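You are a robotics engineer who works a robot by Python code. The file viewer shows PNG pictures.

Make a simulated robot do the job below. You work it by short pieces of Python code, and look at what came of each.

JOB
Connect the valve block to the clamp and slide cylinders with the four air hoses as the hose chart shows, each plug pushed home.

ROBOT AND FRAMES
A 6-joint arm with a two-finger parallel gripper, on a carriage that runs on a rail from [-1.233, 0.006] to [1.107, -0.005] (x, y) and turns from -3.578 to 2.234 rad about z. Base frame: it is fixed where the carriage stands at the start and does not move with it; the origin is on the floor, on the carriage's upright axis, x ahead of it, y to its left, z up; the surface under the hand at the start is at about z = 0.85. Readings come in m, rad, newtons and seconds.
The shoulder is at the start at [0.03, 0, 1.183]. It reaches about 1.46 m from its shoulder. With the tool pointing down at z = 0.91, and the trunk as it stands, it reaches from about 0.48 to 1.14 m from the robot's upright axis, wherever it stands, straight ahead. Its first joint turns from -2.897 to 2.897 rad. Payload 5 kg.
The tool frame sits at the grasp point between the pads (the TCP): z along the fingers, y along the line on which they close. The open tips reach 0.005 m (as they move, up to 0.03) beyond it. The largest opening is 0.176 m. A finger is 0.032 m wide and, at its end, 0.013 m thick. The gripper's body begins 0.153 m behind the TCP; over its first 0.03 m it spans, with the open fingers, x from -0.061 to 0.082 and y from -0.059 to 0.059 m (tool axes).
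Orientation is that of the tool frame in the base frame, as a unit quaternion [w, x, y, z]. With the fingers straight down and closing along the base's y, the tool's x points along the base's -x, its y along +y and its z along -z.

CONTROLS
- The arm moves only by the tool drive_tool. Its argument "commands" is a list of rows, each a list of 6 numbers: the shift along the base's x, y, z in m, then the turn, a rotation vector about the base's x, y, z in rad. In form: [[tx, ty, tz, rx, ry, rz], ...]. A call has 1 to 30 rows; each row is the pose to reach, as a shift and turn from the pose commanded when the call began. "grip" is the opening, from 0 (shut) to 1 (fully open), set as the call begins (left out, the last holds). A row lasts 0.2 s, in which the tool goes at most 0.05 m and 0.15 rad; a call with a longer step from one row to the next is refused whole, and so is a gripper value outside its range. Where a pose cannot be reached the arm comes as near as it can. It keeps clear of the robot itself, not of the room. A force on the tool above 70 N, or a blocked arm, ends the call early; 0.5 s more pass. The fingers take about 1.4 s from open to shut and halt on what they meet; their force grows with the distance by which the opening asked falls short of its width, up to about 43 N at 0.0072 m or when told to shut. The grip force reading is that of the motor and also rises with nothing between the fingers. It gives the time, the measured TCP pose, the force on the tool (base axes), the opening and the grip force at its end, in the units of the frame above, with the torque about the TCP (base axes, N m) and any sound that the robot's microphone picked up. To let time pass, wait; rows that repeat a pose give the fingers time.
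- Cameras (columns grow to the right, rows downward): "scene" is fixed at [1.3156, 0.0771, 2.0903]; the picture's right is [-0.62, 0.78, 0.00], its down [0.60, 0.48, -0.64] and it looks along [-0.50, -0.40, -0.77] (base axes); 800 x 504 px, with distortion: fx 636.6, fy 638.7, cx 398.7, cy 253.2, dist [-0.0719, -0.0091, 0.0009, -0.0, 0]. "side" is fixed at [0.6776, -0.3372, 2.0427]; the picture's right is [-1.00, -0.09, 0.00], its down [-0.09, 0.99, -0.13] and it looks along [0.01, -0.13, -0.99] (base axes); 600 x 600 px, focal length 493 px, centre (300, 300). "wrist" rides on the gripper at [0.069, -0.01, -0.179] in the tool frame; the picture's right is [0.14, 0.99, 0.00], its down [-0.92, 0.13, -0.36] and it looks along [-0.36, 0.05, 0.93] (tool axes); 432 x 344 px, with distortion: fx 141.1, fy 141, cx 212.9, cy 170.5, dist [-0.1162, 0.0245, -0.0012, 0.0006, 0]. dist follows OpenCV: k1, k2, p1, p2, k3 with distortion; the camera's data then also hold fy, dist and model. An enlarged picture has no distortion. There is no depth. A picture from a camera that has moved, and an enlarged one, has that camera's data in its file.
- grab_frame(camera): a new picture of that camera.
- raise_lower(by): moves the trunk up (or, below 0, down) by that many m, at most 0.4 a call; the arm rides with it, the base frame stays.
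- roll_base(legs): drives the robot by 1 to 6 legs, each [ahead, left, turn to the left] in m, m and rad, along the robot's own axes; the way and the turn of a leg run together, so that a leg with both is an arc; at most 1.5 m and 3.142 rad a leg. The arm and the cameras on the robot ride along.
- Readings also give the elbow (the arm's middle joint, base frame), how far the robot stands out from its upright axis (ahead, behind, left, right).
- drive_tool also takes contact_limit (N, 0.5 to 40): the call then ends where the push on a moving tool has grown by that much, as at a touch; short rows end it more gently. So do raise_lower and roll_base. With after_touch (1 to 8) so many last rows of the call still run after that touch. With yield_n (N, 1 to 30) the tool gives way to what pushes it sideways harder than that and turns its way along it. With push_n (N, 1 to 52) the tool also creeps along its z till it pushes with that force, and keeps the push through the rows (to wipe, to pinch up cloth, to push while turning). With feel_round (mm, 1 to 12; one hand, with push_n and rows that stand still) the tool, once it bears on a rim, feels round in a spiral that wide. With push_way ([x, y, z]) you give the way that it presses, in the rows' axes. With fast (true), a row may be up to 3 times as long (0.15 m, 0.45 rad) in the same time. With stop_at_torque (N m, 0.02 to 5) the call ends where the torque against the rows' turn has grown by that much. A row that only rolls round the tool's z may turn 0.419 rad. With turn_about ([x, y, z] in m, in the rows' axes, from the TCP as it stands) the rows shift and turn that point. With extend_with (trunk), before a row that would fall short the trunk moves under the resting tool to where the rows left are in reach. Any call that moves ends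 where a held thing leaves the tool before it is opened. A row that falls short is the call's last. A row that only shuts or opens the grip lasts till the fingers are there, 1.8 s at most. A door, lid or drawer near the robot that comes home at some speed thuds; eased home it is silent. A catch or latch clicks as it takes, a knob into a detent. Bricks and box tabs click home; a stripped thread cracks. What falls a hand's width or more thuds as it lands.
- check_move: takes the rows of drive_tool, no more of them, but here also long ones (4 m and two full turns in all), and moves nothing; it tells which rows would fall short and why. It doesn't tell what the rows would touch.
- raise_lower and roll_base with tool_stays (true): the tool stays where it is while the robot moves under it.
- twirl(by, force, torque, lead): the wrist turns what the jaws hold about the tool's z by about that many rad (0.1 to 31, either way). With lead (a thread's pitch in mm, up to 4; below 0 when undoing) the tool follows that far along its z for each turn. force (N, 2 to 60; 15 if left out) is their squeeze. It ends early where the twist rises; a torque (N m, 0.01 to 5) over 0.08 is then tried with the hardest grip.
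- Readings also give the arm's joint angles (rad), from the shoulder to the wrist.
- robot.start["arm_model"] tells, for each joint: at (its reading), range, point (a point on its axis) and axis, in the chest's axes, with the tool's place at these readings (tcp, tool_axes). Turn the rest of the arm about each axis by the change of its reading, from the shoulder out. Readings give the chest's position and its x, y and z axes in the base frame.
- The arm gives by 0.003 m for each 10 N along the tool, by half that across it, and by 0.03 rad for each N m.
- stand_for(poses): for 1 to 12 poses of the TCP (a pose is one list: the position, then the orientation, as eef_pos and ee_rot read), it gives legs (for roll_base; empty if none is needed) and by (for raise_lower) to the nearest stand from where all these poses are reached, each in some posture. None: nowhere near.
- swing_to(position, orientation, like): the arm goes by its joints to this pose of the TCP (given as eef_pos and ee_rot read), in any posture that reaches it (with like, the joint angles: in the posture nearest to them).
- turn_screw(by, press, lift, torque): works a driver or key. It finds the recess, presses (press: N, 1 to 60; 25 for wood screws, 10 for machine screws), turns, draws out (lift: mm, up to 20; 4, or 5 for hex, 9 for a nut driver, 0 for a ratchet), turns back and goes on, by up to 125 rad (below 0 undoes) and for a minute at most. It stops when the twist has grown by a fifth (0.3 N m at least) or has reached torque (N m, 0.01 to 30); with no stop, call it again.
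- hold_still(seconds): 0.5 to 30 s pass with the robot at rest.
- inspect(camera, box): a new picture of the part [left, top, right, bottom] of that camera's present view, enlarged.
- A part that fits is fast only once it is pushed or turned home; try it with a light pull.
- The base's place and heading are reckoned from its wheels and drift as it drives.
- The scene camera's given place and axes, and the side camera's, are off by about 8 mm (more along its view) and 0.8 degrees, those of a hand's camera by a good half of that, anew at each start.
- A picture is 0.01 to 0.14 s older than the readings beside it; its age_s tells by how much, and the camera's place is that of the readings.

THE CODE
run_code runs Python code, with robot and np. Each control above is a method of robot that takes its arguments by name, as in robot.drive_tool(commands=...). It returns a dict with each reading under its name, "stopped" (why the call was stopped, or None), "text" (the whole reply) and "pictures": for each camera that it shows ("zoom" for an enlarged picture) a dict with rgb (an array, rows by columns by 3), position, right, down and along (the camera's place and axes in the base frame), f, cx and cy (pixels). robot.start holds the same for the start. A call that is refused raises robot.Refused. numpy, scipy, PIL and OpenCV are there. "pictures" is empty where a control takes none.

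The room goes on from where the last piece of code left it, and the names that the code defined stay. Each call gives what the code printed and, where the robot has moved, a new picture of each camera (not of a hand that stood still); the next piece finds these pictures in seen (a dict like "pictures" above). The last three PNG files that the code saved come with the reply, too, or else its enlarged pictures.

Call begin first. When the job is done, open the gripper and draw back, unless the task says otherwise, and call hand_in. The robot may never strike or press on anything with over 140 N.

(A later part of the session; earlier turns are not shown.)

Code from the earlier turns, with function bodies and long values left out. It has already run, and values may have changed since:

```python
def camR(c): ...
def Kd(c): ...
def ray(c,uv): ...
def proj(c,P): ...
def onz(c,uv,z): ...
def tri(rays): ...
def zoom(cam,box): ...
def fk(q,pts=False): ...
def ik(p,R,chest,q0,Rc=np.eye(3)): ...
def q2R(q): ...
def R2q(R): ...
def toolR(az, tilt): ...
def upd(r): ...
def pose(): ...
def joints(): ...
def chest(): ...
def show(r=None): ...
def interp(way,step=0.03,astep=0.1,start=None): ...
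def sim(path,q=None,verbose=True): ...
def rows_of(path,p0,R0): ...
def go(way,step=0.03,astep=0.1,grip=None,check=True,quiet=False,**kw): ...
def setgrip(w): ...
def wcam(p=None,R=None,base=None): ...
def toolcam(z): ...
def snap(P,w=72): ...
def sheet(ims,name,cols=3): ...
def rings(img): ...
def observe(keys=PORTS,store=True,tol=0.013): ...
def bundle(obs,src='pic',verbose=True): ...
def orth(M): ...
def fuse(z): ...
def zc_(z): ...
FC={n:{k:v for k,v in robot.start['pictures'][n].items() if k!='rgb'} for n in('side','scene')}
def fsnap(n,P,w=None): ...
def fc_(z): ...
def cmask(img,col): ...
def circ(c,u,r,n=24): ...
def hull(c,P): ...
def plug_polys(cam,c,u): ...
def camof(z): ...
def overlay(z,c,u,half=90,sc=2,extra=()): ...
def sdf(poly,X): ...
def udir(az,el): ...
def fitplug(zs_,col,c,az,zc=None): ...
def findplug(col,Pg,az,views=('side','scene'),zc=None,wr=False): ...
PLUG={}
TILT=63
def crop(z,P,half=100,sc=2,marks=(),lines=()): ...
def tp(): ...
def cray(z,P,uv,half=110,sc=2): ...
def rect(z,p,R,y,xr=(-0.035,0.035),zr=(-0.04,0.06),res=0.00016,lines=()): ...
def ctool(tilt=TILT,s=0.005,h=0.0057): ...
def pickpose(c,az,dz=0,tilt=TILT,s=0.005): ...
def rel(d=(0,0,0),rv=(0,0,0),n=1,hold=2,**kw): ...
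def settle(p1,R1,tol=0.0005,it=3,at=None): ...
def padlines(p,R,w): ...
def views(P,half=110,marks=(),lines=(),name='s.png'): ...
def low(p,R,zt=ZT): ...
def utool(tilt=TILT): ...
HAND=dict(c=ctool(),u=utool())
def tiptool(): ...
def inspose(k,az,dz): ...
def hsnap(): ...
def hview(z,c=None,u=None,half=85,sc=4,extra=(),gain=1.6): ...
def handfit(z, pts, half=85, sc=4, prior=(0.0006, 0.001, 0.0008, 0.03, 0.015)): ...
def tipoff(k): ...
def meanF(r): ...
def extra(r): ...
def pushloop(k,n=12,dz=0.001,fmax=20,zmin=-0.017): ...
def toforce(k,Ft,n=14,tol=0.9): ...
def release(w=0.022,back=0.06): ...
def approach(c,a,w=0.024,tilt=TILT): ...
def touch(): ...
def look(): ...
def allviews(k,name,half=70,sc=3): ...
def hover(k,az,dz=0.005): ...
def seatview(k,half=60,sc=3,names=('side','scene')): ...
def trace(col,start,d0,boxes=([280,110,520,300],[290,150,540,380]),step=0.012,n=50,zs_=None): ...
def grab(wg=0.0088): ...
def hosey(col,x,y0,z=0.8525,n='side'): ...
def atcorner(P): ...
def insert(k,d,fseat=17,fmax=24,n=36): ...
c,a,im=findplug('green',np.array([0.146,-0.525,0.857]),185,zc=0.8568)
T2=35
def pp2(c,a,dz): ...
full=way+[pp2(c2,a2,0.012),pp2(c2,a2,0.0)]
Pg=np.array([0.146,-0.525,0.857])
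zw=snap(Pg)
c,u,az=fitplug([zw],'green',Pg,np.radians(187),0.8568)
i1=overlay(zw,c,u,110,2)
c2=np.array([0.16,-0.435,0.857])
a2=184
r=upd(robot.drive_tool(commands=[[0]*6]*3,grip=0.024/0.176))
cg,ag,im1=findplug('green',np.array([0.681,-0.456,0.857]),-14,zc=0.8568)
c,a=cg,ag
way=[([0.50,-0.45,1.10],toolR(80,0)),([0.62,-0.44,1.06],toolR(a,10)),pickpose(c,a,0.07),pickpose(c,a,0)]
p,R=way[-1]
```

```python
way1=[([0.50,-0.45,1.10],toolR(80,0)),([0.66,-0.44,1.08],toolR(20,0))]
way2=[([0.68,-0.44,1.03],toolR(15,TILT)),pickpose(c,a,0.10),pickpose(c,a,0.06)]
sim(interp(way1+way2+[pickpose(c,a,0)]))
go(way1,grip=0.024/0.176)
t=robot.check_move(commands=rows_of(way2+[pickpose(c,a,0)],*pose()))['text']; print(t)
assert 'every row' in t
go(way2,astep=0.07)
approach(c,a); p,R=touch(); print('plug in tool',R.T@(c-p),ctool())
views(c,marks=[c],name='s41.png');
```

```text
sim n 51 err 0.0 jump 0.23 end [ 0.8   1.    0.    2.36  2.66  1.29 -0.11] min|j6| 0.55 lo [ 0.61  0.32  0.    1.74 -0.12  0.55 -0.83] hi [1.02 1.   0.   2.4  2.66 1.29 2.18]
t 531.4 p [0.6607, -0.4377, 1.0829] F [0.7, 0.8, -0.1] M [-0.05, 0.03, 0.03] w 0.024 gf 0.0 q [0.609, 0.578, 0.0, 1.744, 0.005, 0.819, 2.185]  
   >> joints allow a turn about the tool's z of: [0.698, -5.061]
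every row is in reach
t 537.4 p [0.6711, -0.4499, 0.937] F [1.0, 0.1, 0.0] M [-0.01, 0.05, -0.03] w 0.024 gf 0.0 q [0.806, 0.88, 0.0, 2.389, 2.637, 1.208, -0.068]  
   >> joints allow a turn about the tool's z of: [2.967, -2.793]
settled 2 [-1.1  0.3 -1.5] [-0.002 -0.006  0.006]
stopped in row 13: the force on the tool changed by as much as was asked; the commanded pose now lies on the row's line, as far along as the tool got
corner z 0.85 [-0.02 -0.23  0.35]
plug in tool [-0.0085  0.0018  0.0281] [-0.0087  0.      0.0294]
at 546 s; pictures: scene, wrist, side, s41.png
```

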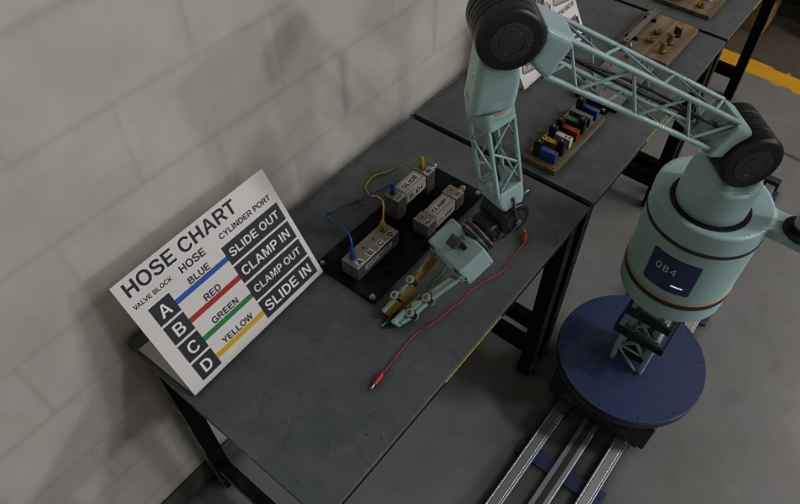

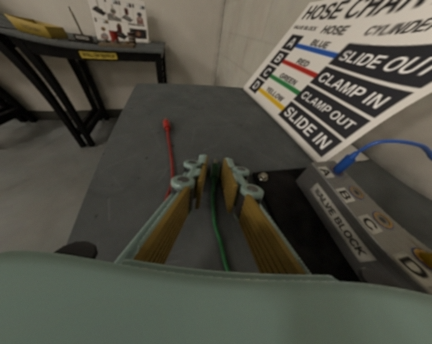

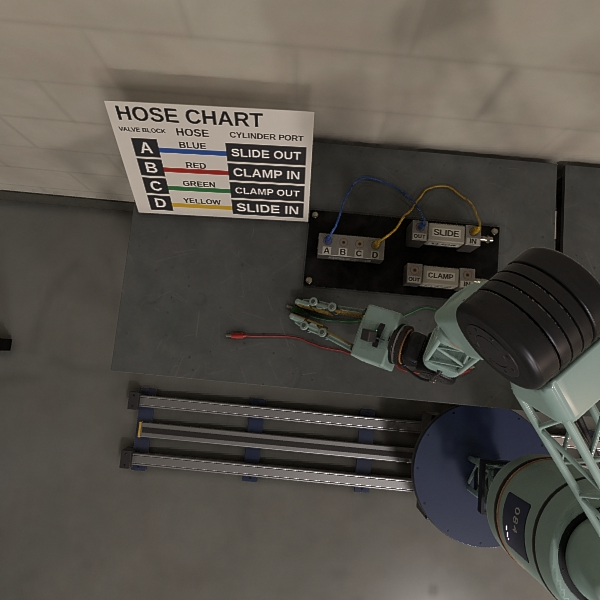

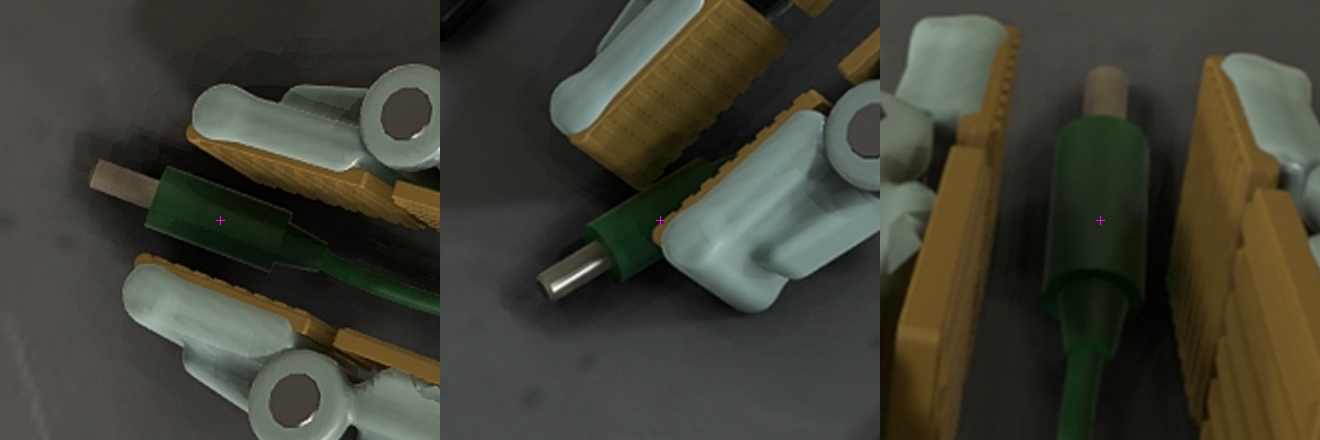

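```python
uu=udir(np.radians(a),0); rel(-0.0012*uu+0.001*R[:,1],hold=2); p,R=tp(); print(R.T@(c-p),low(p,R,0.0283))
assert grab()
way=[([0.66,-0.46,0.97],toolR(-10,60)),([0.63,-0.48,1.03],toolR(15,55)),([0.60,-0.54,1.06],toolR(20,5)),inspose('C',15,0.06)]
sim(interp(way)); go(way,step=0.015,astep=0.06); rel(hold=3)
z=hsnap(); sheet(hview(z,gain=2.2),'s42.png')
```

```text
[-0.0083 -0.0006  0.0284] 0.849981401329486
grab 0.013 18.9 [ 0.18  0.02 -0.36] []
lift 0.013 18.7 [-0.18 -0.07 -0.24] []
lift 0.013 19.3 [-0.31  0.1   0.08] []
sim n 23 err 0.0 jump 0.21 end [ 0.69  0.84  0.    1.43 -0.41  1.19  2.41] min|j6| 0.61 lo [ 0.69  0.58  0.    1.43 -0.41  0.61 -0.07] hi [1.02 0.9  0.   2.37 2.6  1.19 2.41]
t 561.7 p [0.581, -0.6168, 1.0144] F [-0.1, -0.4, -0.5] M [-0.01, 0.01, 0.02] w 0.013 gf 18.7 q [0.693, 0.848, 0.0, 1.422, -0.407, 1.189, 2.407]  
   >> joints allow a turn about the tool's z of: [0.524, -5.411]
at 563 s; pictures: scene, wrist, side, s42.png
```

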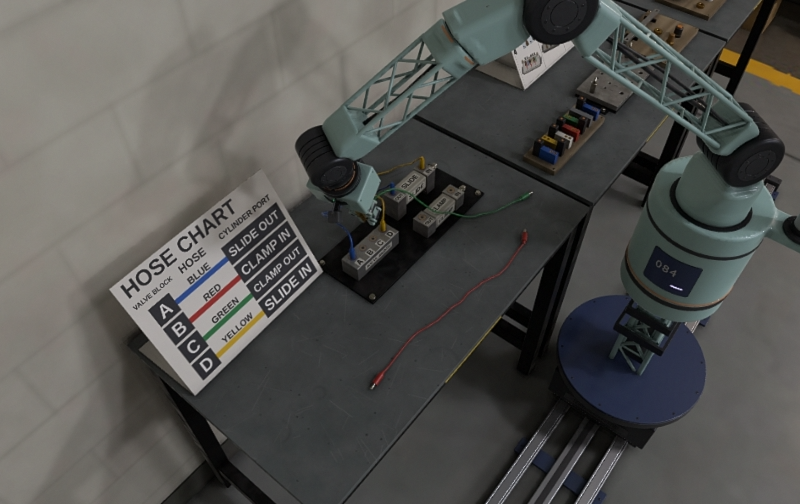

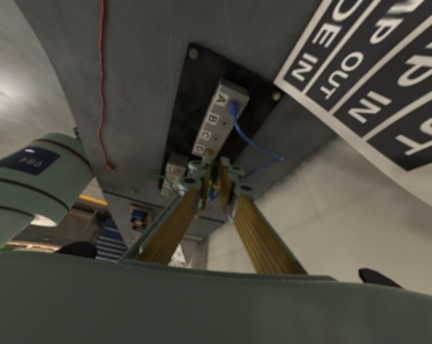

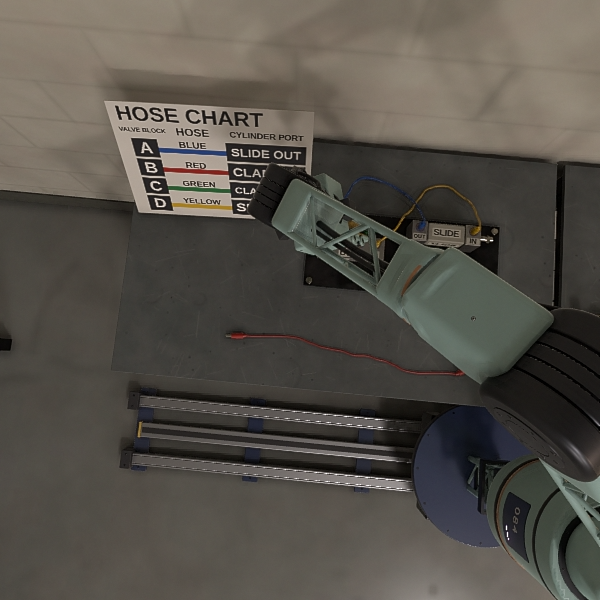

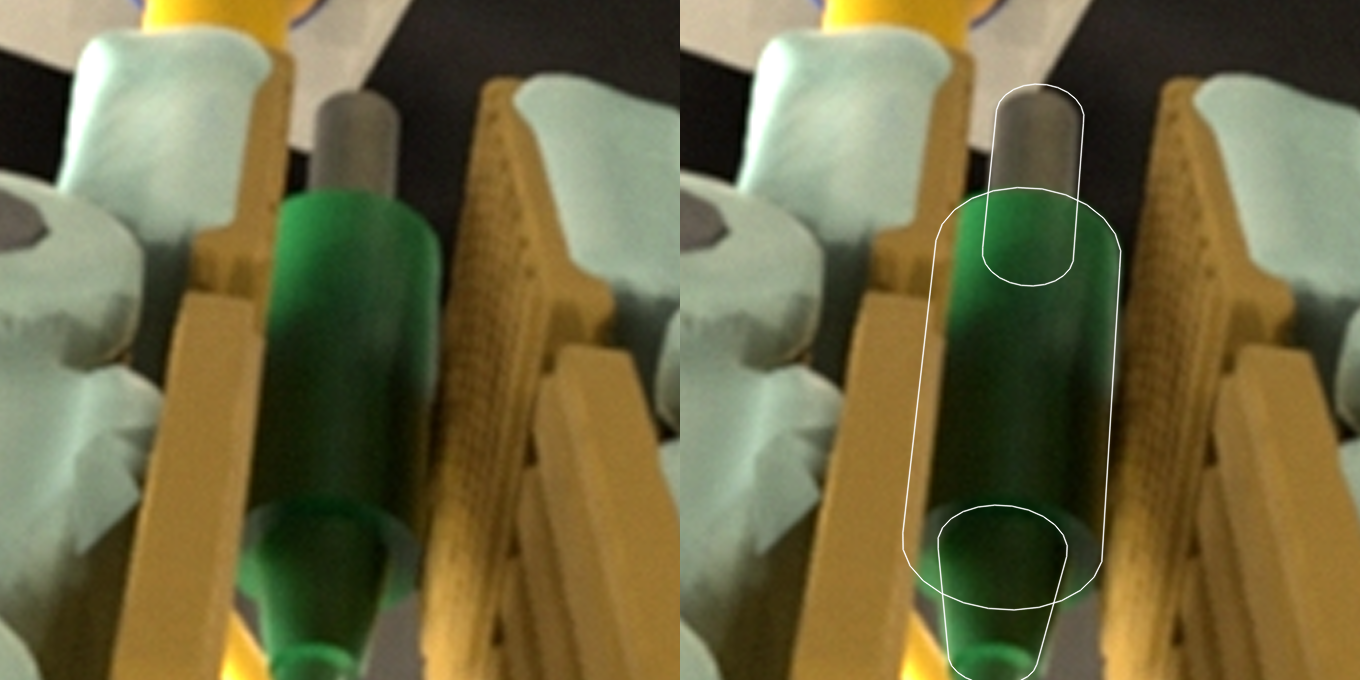

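```python
c_,u_=handfit(z,[(358,89),(None,189),(None,497),(313,644)],prior=(0.0006,0.0015,0.0008,0.02,0.015)); print(c_,u_)
HAND.update(c=c_,u=u_)
hover('C',15); d=allviews('C','s43.png'); show()
```

```text
handfit [ 0.0001 -0.0008  0.      0.0199 -0.0054] [-0.7  0.1  1.6 -1.1  0.2 -0.1  0.1 -0.5  0.   1.  -0.4]
[-0.0082 -0.0002  0.0293] [ 0.4716 -0.0054  0.8818]
settled 2 [0.5 0.2 1. ] [-0.001  0.003 -0.003]
tip-port mm [-0.5 -0.2  4. ] axis [ 0.002  0.007 -1.   ]
t 569.2 p [0.5806, -0.6151, 0.9581] F [0.0, 0.5, -0.3] M [0.01, -0.02, 0.01] w 0.013 gf 18.7 q [0.686, 0.904, 0.0, 1.44, -0.433, 1.136, 2.443]  
   >> mean force: [-0.14, -0.18, -0.18]
   >> joints allow a turn about the tool's z of: [0.524, -5.411]
at 570 s; pictures: scene, wrist, side, s43.png
```

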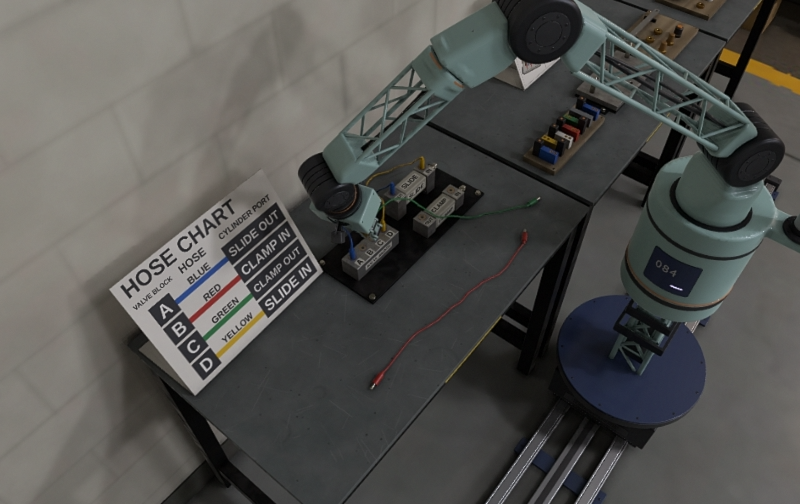

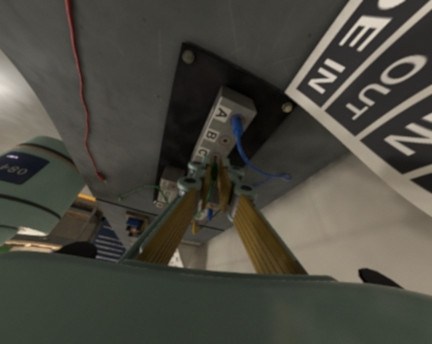

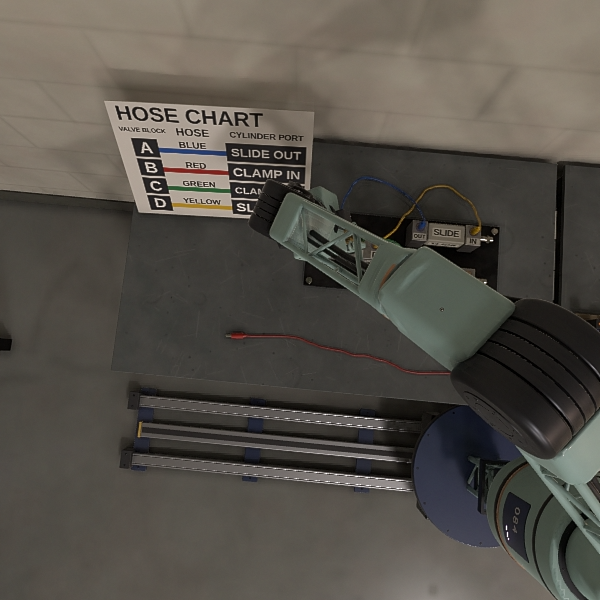

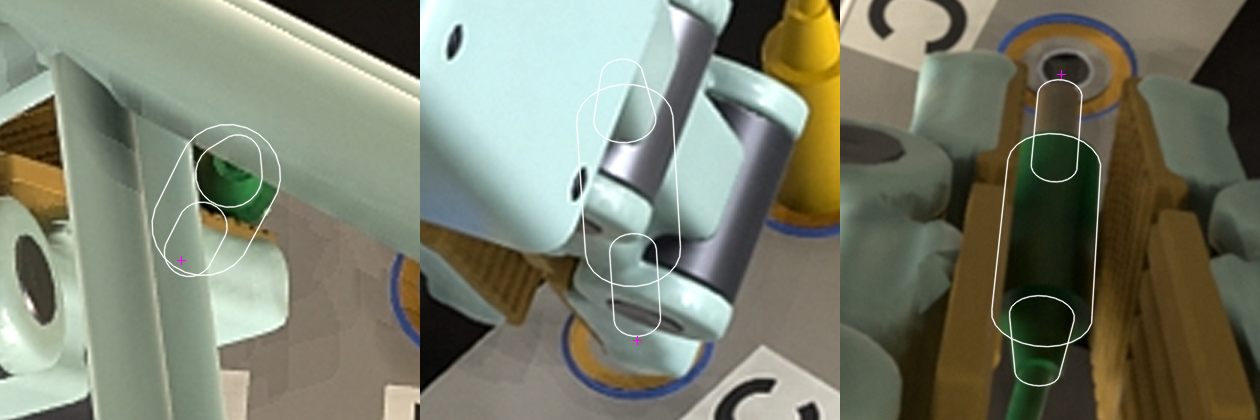

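```python
ok=insert('C',np.array([-0.0006,0.0004,0])); print(ok); allviews('C','s44.png')
```

```text
first [ 2.8 -0.6 -0.6] [-0.6 -0.1  0.4]
0 [ 2.2 -0.3 -1. ] [-0.4 -1.4  1.7] 0.013 []
1 [ 0.5  1.3 -2.6] [-1.4 -1.2  3.3] 0.013 []
2 [ 1.4 -0.2 -3.6] [-0.8 -0.9  3.1] 0.013 []
3 [ 1.4  1.1 -4.6] [-0.9 -0.9  2.5] 0.013 []
4 [ 0.2  0.8 -5.8] [-0.7 -0.3  3.8] 0.013 []
5 [ 1.4  0.8 -7.4] [-1.3 -0.   3.1] 0.013 []
  squeeze 0.013 41.9 []
6 [ 1.3  0.8 -7.7] [-0.8 -0.6  3.5] 0.013 []
7 [ 1.3  0.9 -8.1] [ 1.5 -1.1  4.1] 0.013 []
8 [ 1.1  0.9 -9.6] [1.4 1.2 6.3] 0.013 []
9 [ 1.   1.2 -9.9] [-0.7 -0.2  8.4] 0.013 []
10 [ 1.   1.2 -9.9] [-1.1 -0.3  8.4] 0.013 []
11 [  1.    1.2 -10.1] [-1.4 -0.8  9.3] 0.013 []
12 [  1.5   1.1 -10.4] [-0.2  1.  10.9] 0.013 []
13 [  1.5   1.1 -10.6] [-1.8 -0.2 11.8] 0.013 []
14 [  0.8   2.1 -11. ] [-0.8  1.  13.7] 0.013 []
15 [  0.8   1.6 -13.9] [ 1.  -0.6 10.6] 0.013 ['heard: snap']
16 [  0.9   0.4 -14.4] [ 0.2  1.1 10.3] 0.013 []
17 [  0.9   0.4 -14.6] [ 0.9 -0.4 11.8] 0.013 []
18 [  1.    0.3 -14.6] [-0.3  1.1 14.7] 0.013 []
19 [  0.8   0.3 -14.6] [-2.4  0.  17.4] 0.013 []
True
tip-port mm [  0.4  -0.  -15.1] axis [-0.013  0.002 -1.   ]
at 597 s; pictures: scene, wrist, side, s44.png
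```

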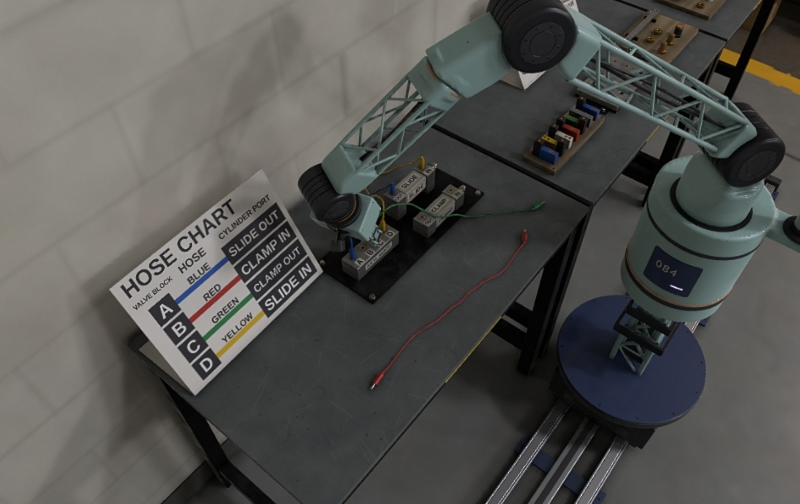

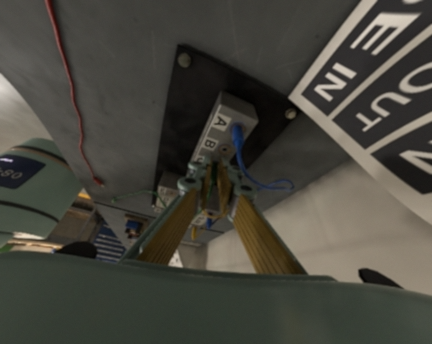

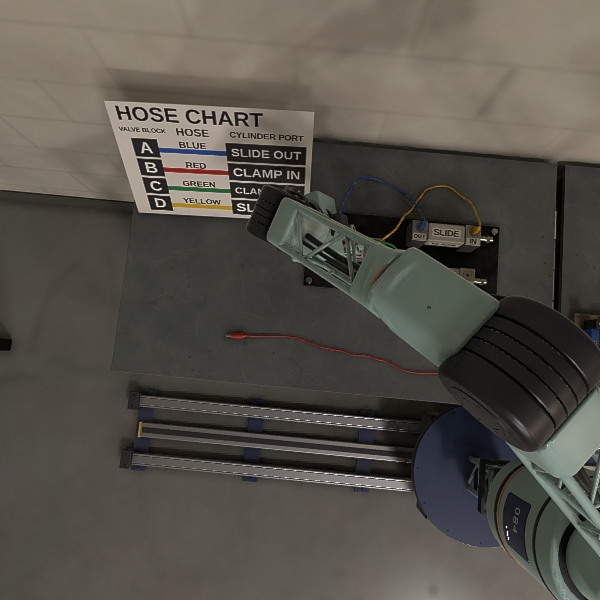

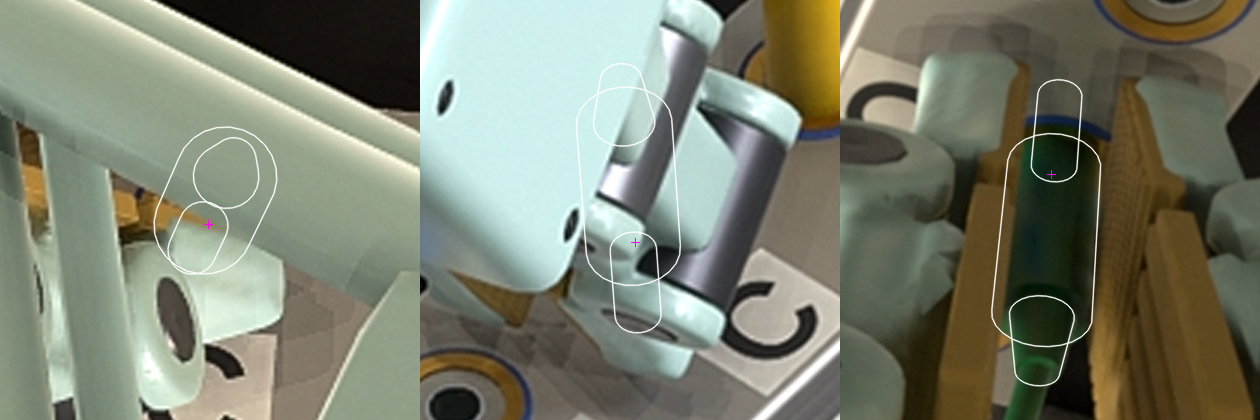

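```python
def release(w=0.022,back=0.08,hh=0.5):
    r=upd(robot.drive_tool(commands=[[0]*6]*3,grip=w/0.176)); print('open',r['width'],meanF(r),extra(r))
    p,R=pose(); h=R[:,0].copy();h[2]=0;h/=np.linalg.norm(h); d=(h*hh+np.array([0,0,np.sqrt(1-hh*hh)]))*back
    r=rel(d,n=14,hold=0,contact_limit=3); show(r); return r
toforce('C',-3.0); toforce('C',1.5)
r=release(); assert not r['stopped']
p,R=pose()
go([(p+[0.0,0.03,0.09],R),([0.60,-0.48,1.18],toolR(30,0)),([0.45,-0.46,1.17],toolR(105,0)),([0.25,-0.46,1.10],toolR(180,0))],grip=0.03/0.176); setgrip(0.1)
sheet(seatview('C')+seatview('A'),'s45.png',cols=4)
sheet([zoom('scene',[330,150,580,300])['rgb'],zoom('side',[310,170,560,400])['rgb']],'s46.png')
```

```text
0 [  0.9   0.4 -14.7] [ 0.2 -1.1 12. ] []
  1 [  0.8   0.2 -14.6] [0.2 1.  4.9] []
  2 [  0.8   0.2 -14.6] [0.5 1.2 4.8] []
  3 [  1.    0.4 -14.7] [ 0.9 -1.8  2.1] []
  4 [  0.9   0.3 -14.7] [ 0.3 -1.1  0.3] []
  5 [ -0.6   2.3 -14.9] [ 1.9  0.6 -3.2] []
  0 [ -0.6   2.4 -14.9] [ 2.9  1.8 -0.9] []
  1 [ -0.7   2.2 -14.9] [0.6 0.7 2.5] []
  2 [ -0.8   2.1 -14.9] [-0.6 -0.1  3.1] []
  3 [ -0.6   2.1 -14.9] [2.  1.7 2.8] []
  4 [ -0.6   2.2 -15. ] [0.4 0.6 2.5] []
  5 [ -0.7   2.2 -15. ] [ 1.  -1.9  2.9] []
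  6 [ -0.7   2.2 -14.9] [ 0.  -1.6  2.9] []
  7 [ -0.8   2.1 -14.9] [-1.5 -1.7  0.8] []
open 0.0222 [-0.66 -0.49  0.1 ] []
t 614.6 p [0.6184, -0.6055, 1.0076] F [-0.5, 0.3, 0.0] M [-0.02, 0.0, 0.0] w 0.0222 gf 0.0 q [0.651, 0.894, 0.0, 1.339, -0.403, 1.255, 2.429]  
   >> joints allow a turn about the tool's z of: [0.524, -5.411]
t 623.4 p [0.2481, -0.4579, 1.1008] F [0.4, -0.8, -0.4] M [-0.04, -0.06, -0.04] w 0.0292 gf 0.0 q [1.124, 0.258, 0.0, 2.297, -0.005, 0.585, -1.114]  
   >> joints allow a turn about the tool's z of: [4.014, -1.92]
t 624.5 p [0.2501, -0.4594, 1.1015] F [0.2, 0.0, -0.2] M [-0.03, -0.05, 0.03] w 0.0997 gf 0.0 q [1.122, 0.258, 0.0, 2.297, -0.007, 0.585, -1.112]  
   >> mean force: [-0.21, 0.17, 0.08]
   >> joints allow a turn about the tool's z of: [4.014, -1.92]
at 625 s; pictures: scene, wrist, side, s45.png, s46.png
```

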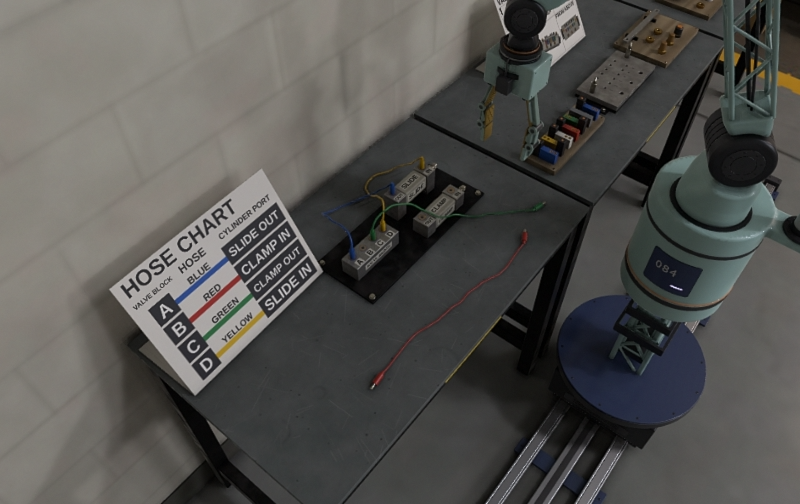

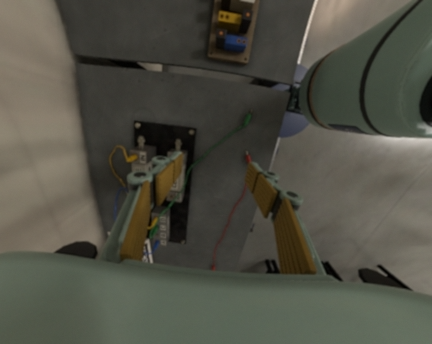

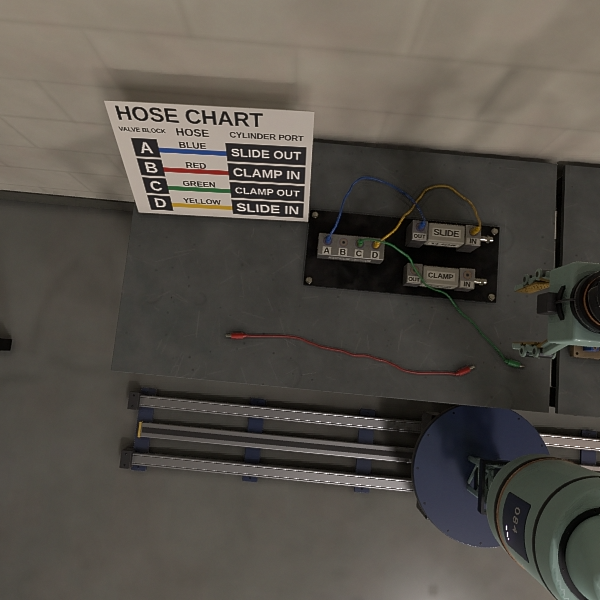

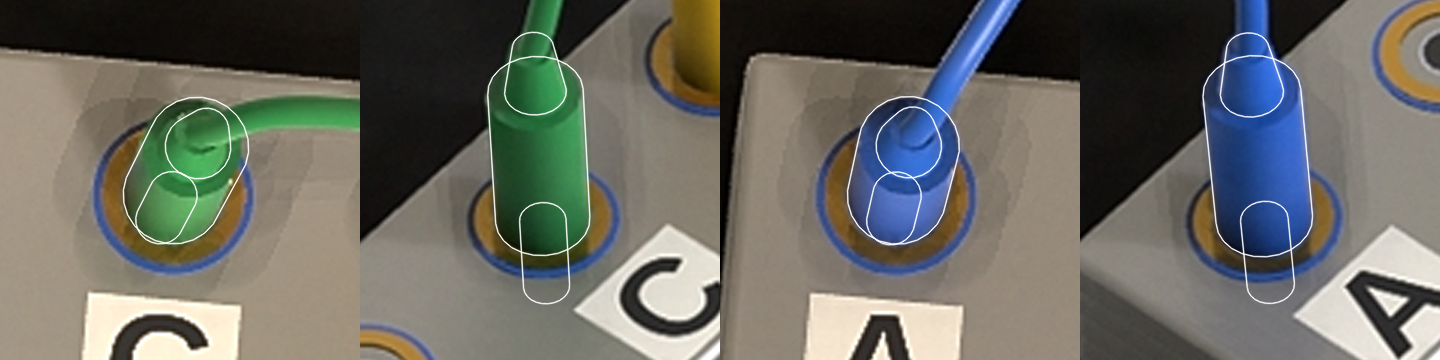

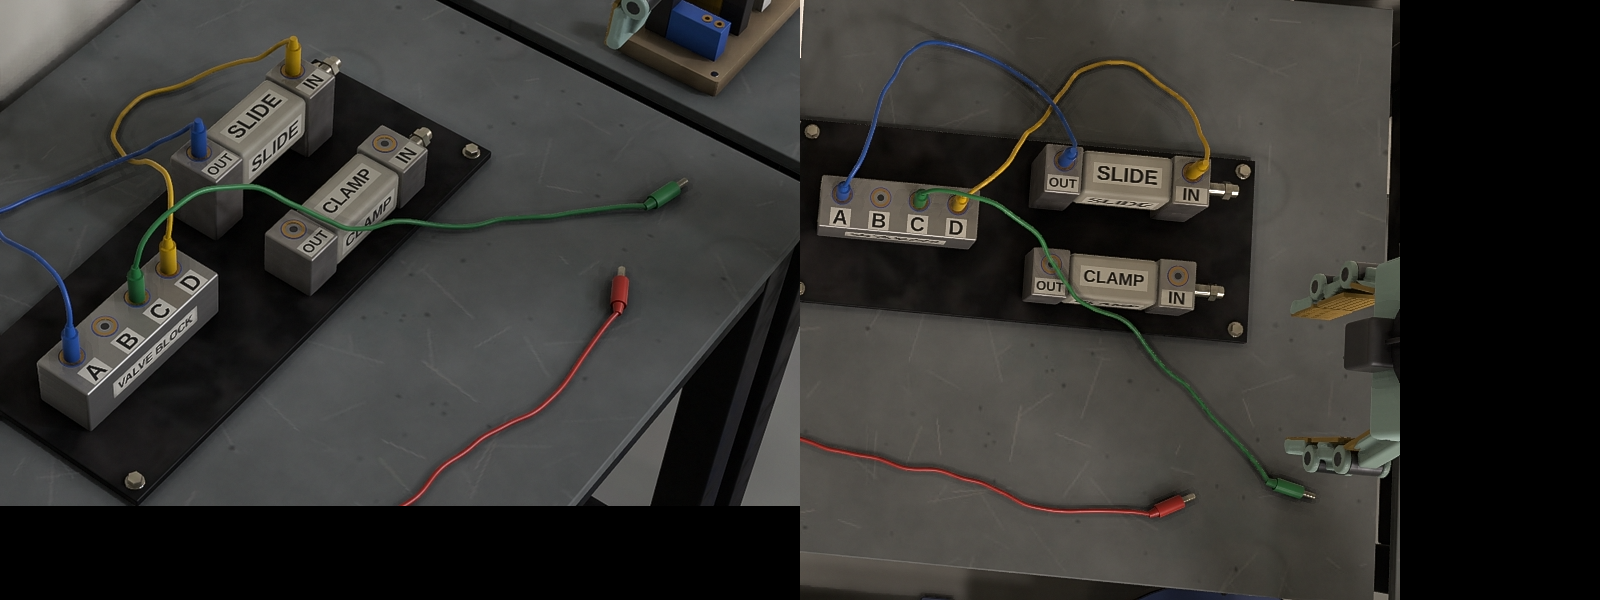

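```python
Pg=onz(FC['side'],(514,364),0.857); print(Pg)
c,a,im=findplug('green',Pg,168,views=('scene','side'),zc=0.8568,wr=True); sheet(im,'s47.png')
assert np.linalg.norm(c-Pg)<0.01
way=[pickpose(c,a,0.15,tilt=45),pickpose(c,a,0.08),pickpose(c,a,0.0)]
sim(interp(way)); t=robot.check_move(commands=rows_of(way,*pose()))['text']; print(t); assert 'every row' in t
go(way[:2],grip=0.024/0.176)
approach(c,a); p,R=touch(); print('plug in tool',R.T@(c-p),ctool())
views(c,marks=[c],name='s48.png');
```

```text
[ 0.1657 -0.3741  0.857 ]
green [ 0.1672 -0.3753  0.8567] [-0.9721  0.2323 -0.0317] az 166.6
sim n 16 err 0.0 jump 0.17 end [ 0.79  1.    0.    2.1  -0.54  1.13 -0.02] min|j6| 0.63 lo [ 0.79  0.28  0.    2.1  -0.54  0.63 -0.95] hi [ 1.08  1.    0.    2.29 -0.13  1.22 -0.02]
every row is in reach
t 627.6 p [0.1876, -0.3811, 0.9554] F [-1.1, 0.3, -0.3] M [-0.02, 0.01, 0.04] w 0.0235 gf 0.1 q [0.791, 0.88, 0.0, 2.129, -0.52, 1.225, -0.077]  
   >> joints allow a turn about the tool's z of: [2.967, -2.793]
settled 2 [ 1.  -0.5 -0.9] [ 0.002  0.005 -0.001]
stopped in row 12: the force on the tool changed by as much as was asked; the commanded pose now lies on the row's line, as far along as the tool got
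corner z 0.8489 [-0.27  0.04  0.5 ]
plug in tool [-0.0066 -0.0003  0.0296] [-0.0087  0.      0.0294]
at 637 s; pictures: scene, wrist, side, s47.png, s48.png
```

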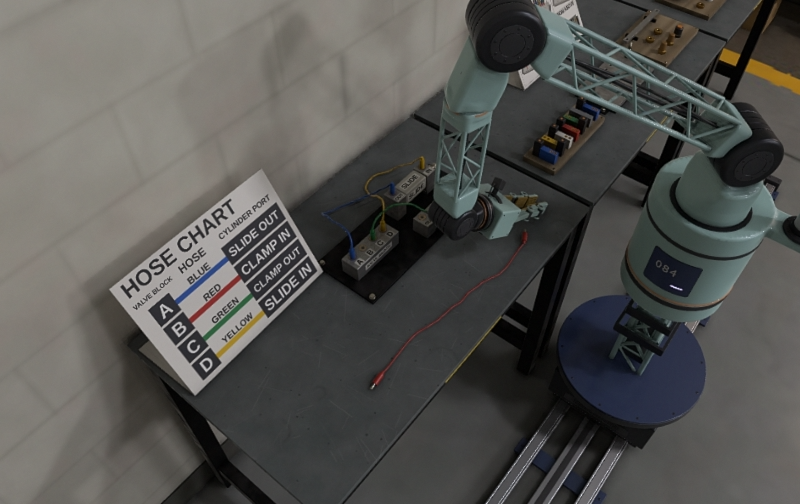

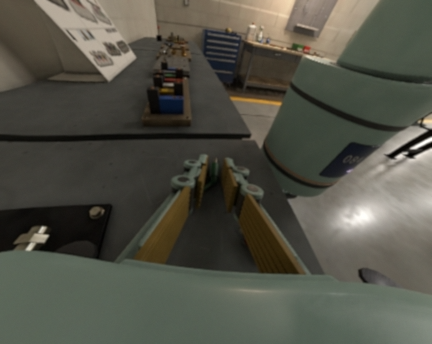

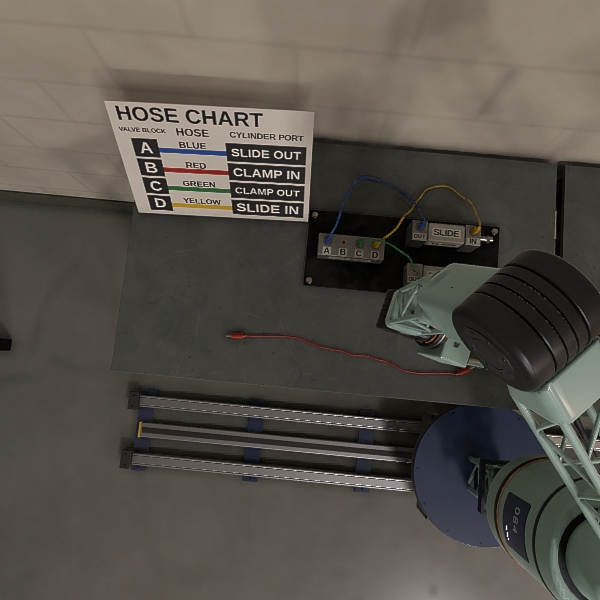

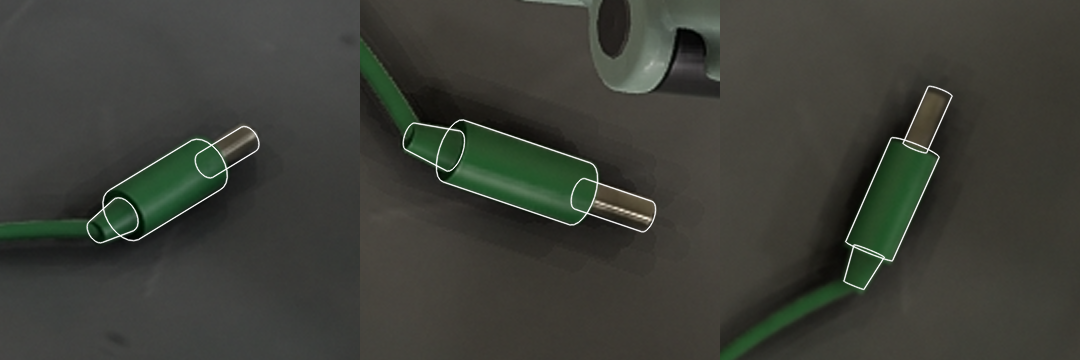

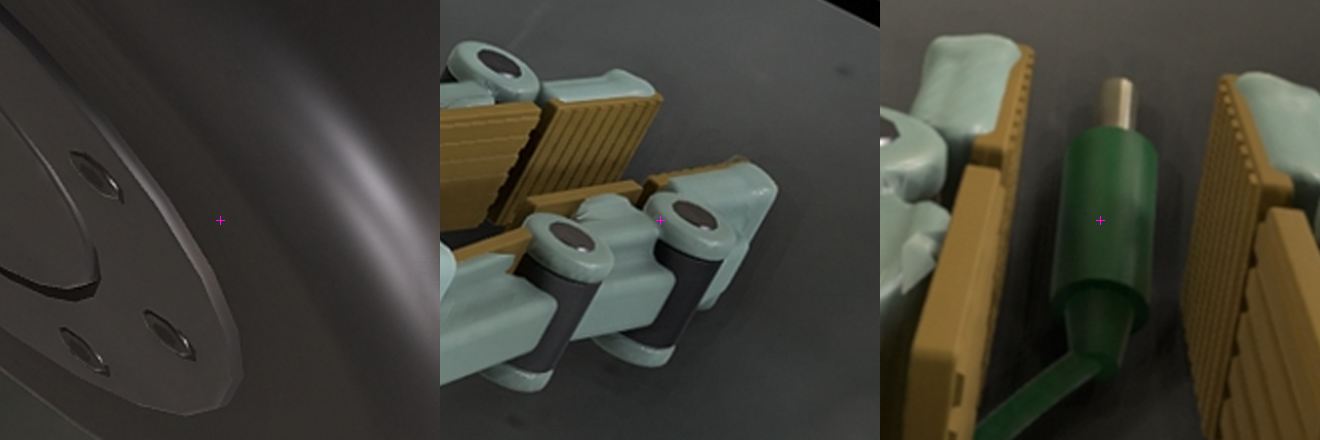

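```python
assert grab()
way=[([0.26,-0.39,1.05],toolR(175,50)),([0.40,-0.37,1.20],toolR(180,25)),([0.52,-0.33,1.16],toolR(180,15)),([0.52,-0.31,1.0],toolR(180,15))]
sim(interp(way)); go(way,step=0.015,astep=0.06); rel(hold=3)
def look2(): return [zoom('scene',[320,140,580,330])['rgb'],zoom('side',[290,170,540,400])['rgb'][40:546]]
sheet(look2(),'s49.png')
```

```text
grab 0.0128 19.4 [ 0.14 -0.13  0.  ] []
lift 0.0128 20.1 [ 0.45 -0.06 -0.57] []
lift 0.0128 19.2 [-0.04 -0.16  0.18] []
sim n 24 err 0.0 jump 0.06 end [ 0.49  0.56  0.    2.07 -0.18  0.75 -0.35] min|j6| 0.75 lo [ 0.49  0.33  0.    1.93 -0.53  0.75 -0.48] hi [ 0.77  0.9   0.    2.14 -0.15  1.21 -0.07]
t 652.7 p [0.5181, -0.3093, 1.0016] F [-0.7, -0.1, -0.8] M [-0.06, -0.02, 0.01] w 0.0128 gf 20.0 q [0.492, 0.559, 0.0, 2.068, -0.183, 0.754, -0.347]  
   >> joints allow a turn about the tool's z of: [3.316, -2.618]
at 654 s; pictures: scene, wrist, side, s49.png
```

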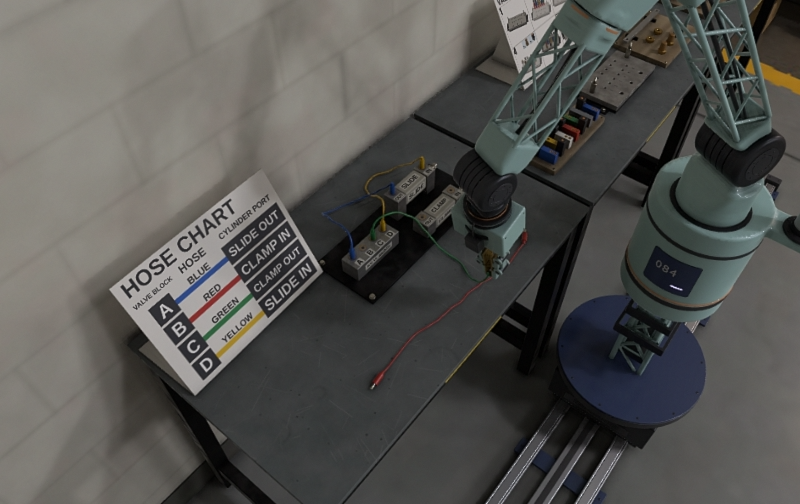

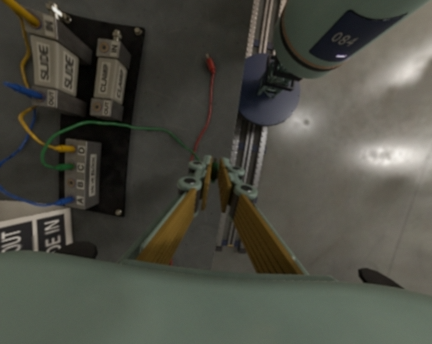

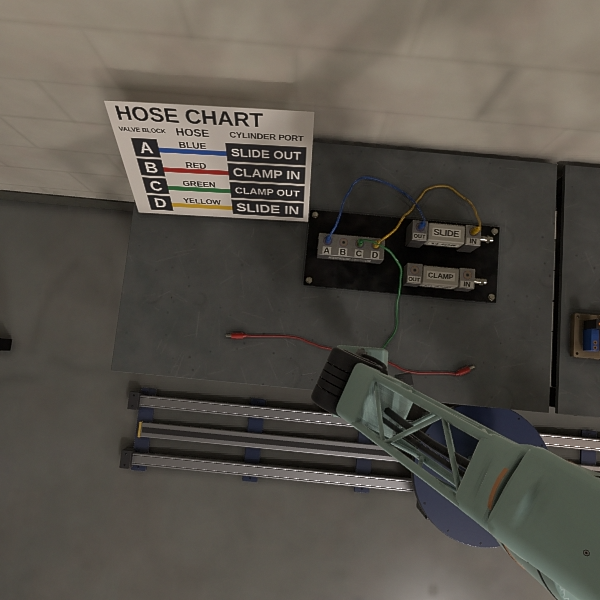

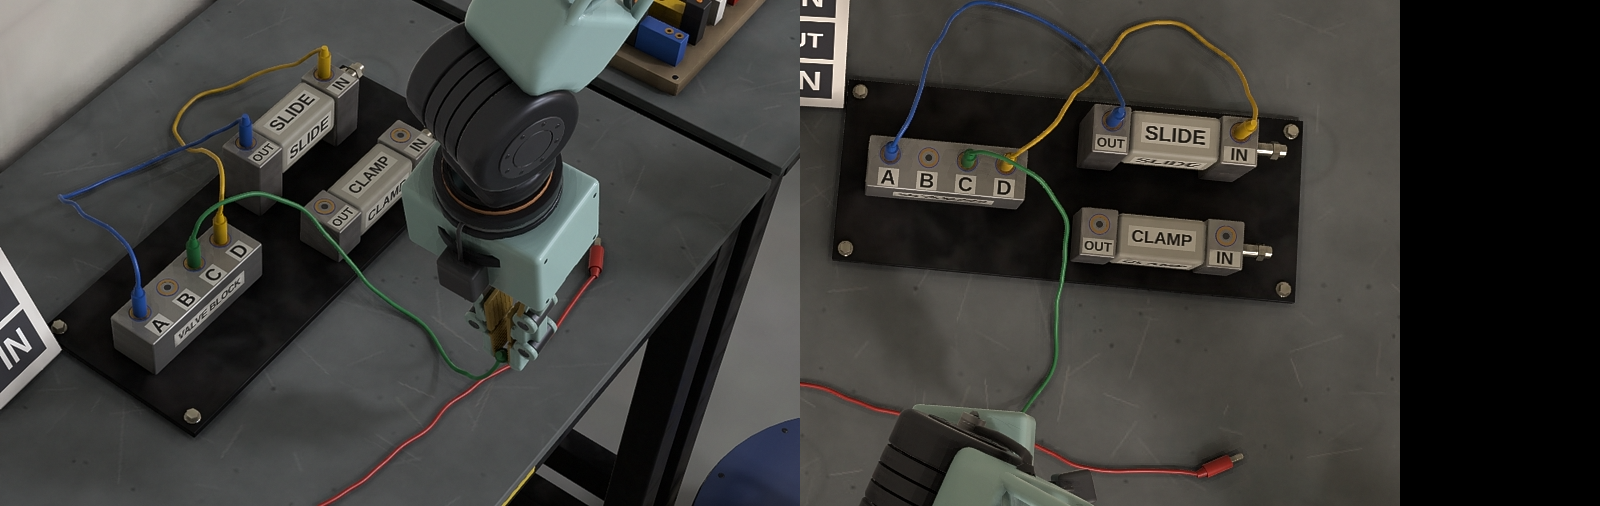

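```python
way=[([0.44,-0.36,0.97],toolR(180,15)),([0.385,-0.46,0.98],toolR(180,0)),([0.385,-0.53,1.0],toolR(180,-20)),inspose('CO',180,0.04)]
sim(interp(way)); go(way,step=0.012,astep=0.05); rel(hold=3)
sheet(look2(),'s50.png')
z=hsnap(); sheet(hview(z,gain=2.2),'s51.png')
```

```text
sim n 14 err 0.0 jump 0.29 end [ 1.2   0.57  0.    2.17  1.14  0.48 -2.25] min|j6| 0.35 lo [ 0.53  0.5   0.    2.1  -0.26  0.35 -2.25] hi [ 1.2   0.57  0.    2.24  1.14  0.72 -0.36]
t 660.7 p [0.4059, -0.5684, 0.9939] F [-0.9, 0.2, -0.3] M [-0.04, -0.03, -0.01] w 0.0128 gf 19.8 q [1.196, 0.569, 0.0, 2.175, 1.138, 0.483, -2.243]  
   >> joints allow a turn about the tool's z of: [5.236, -0.698]
at 662 s; pictures: scene, wrist, side, s50.png, s51.png
```

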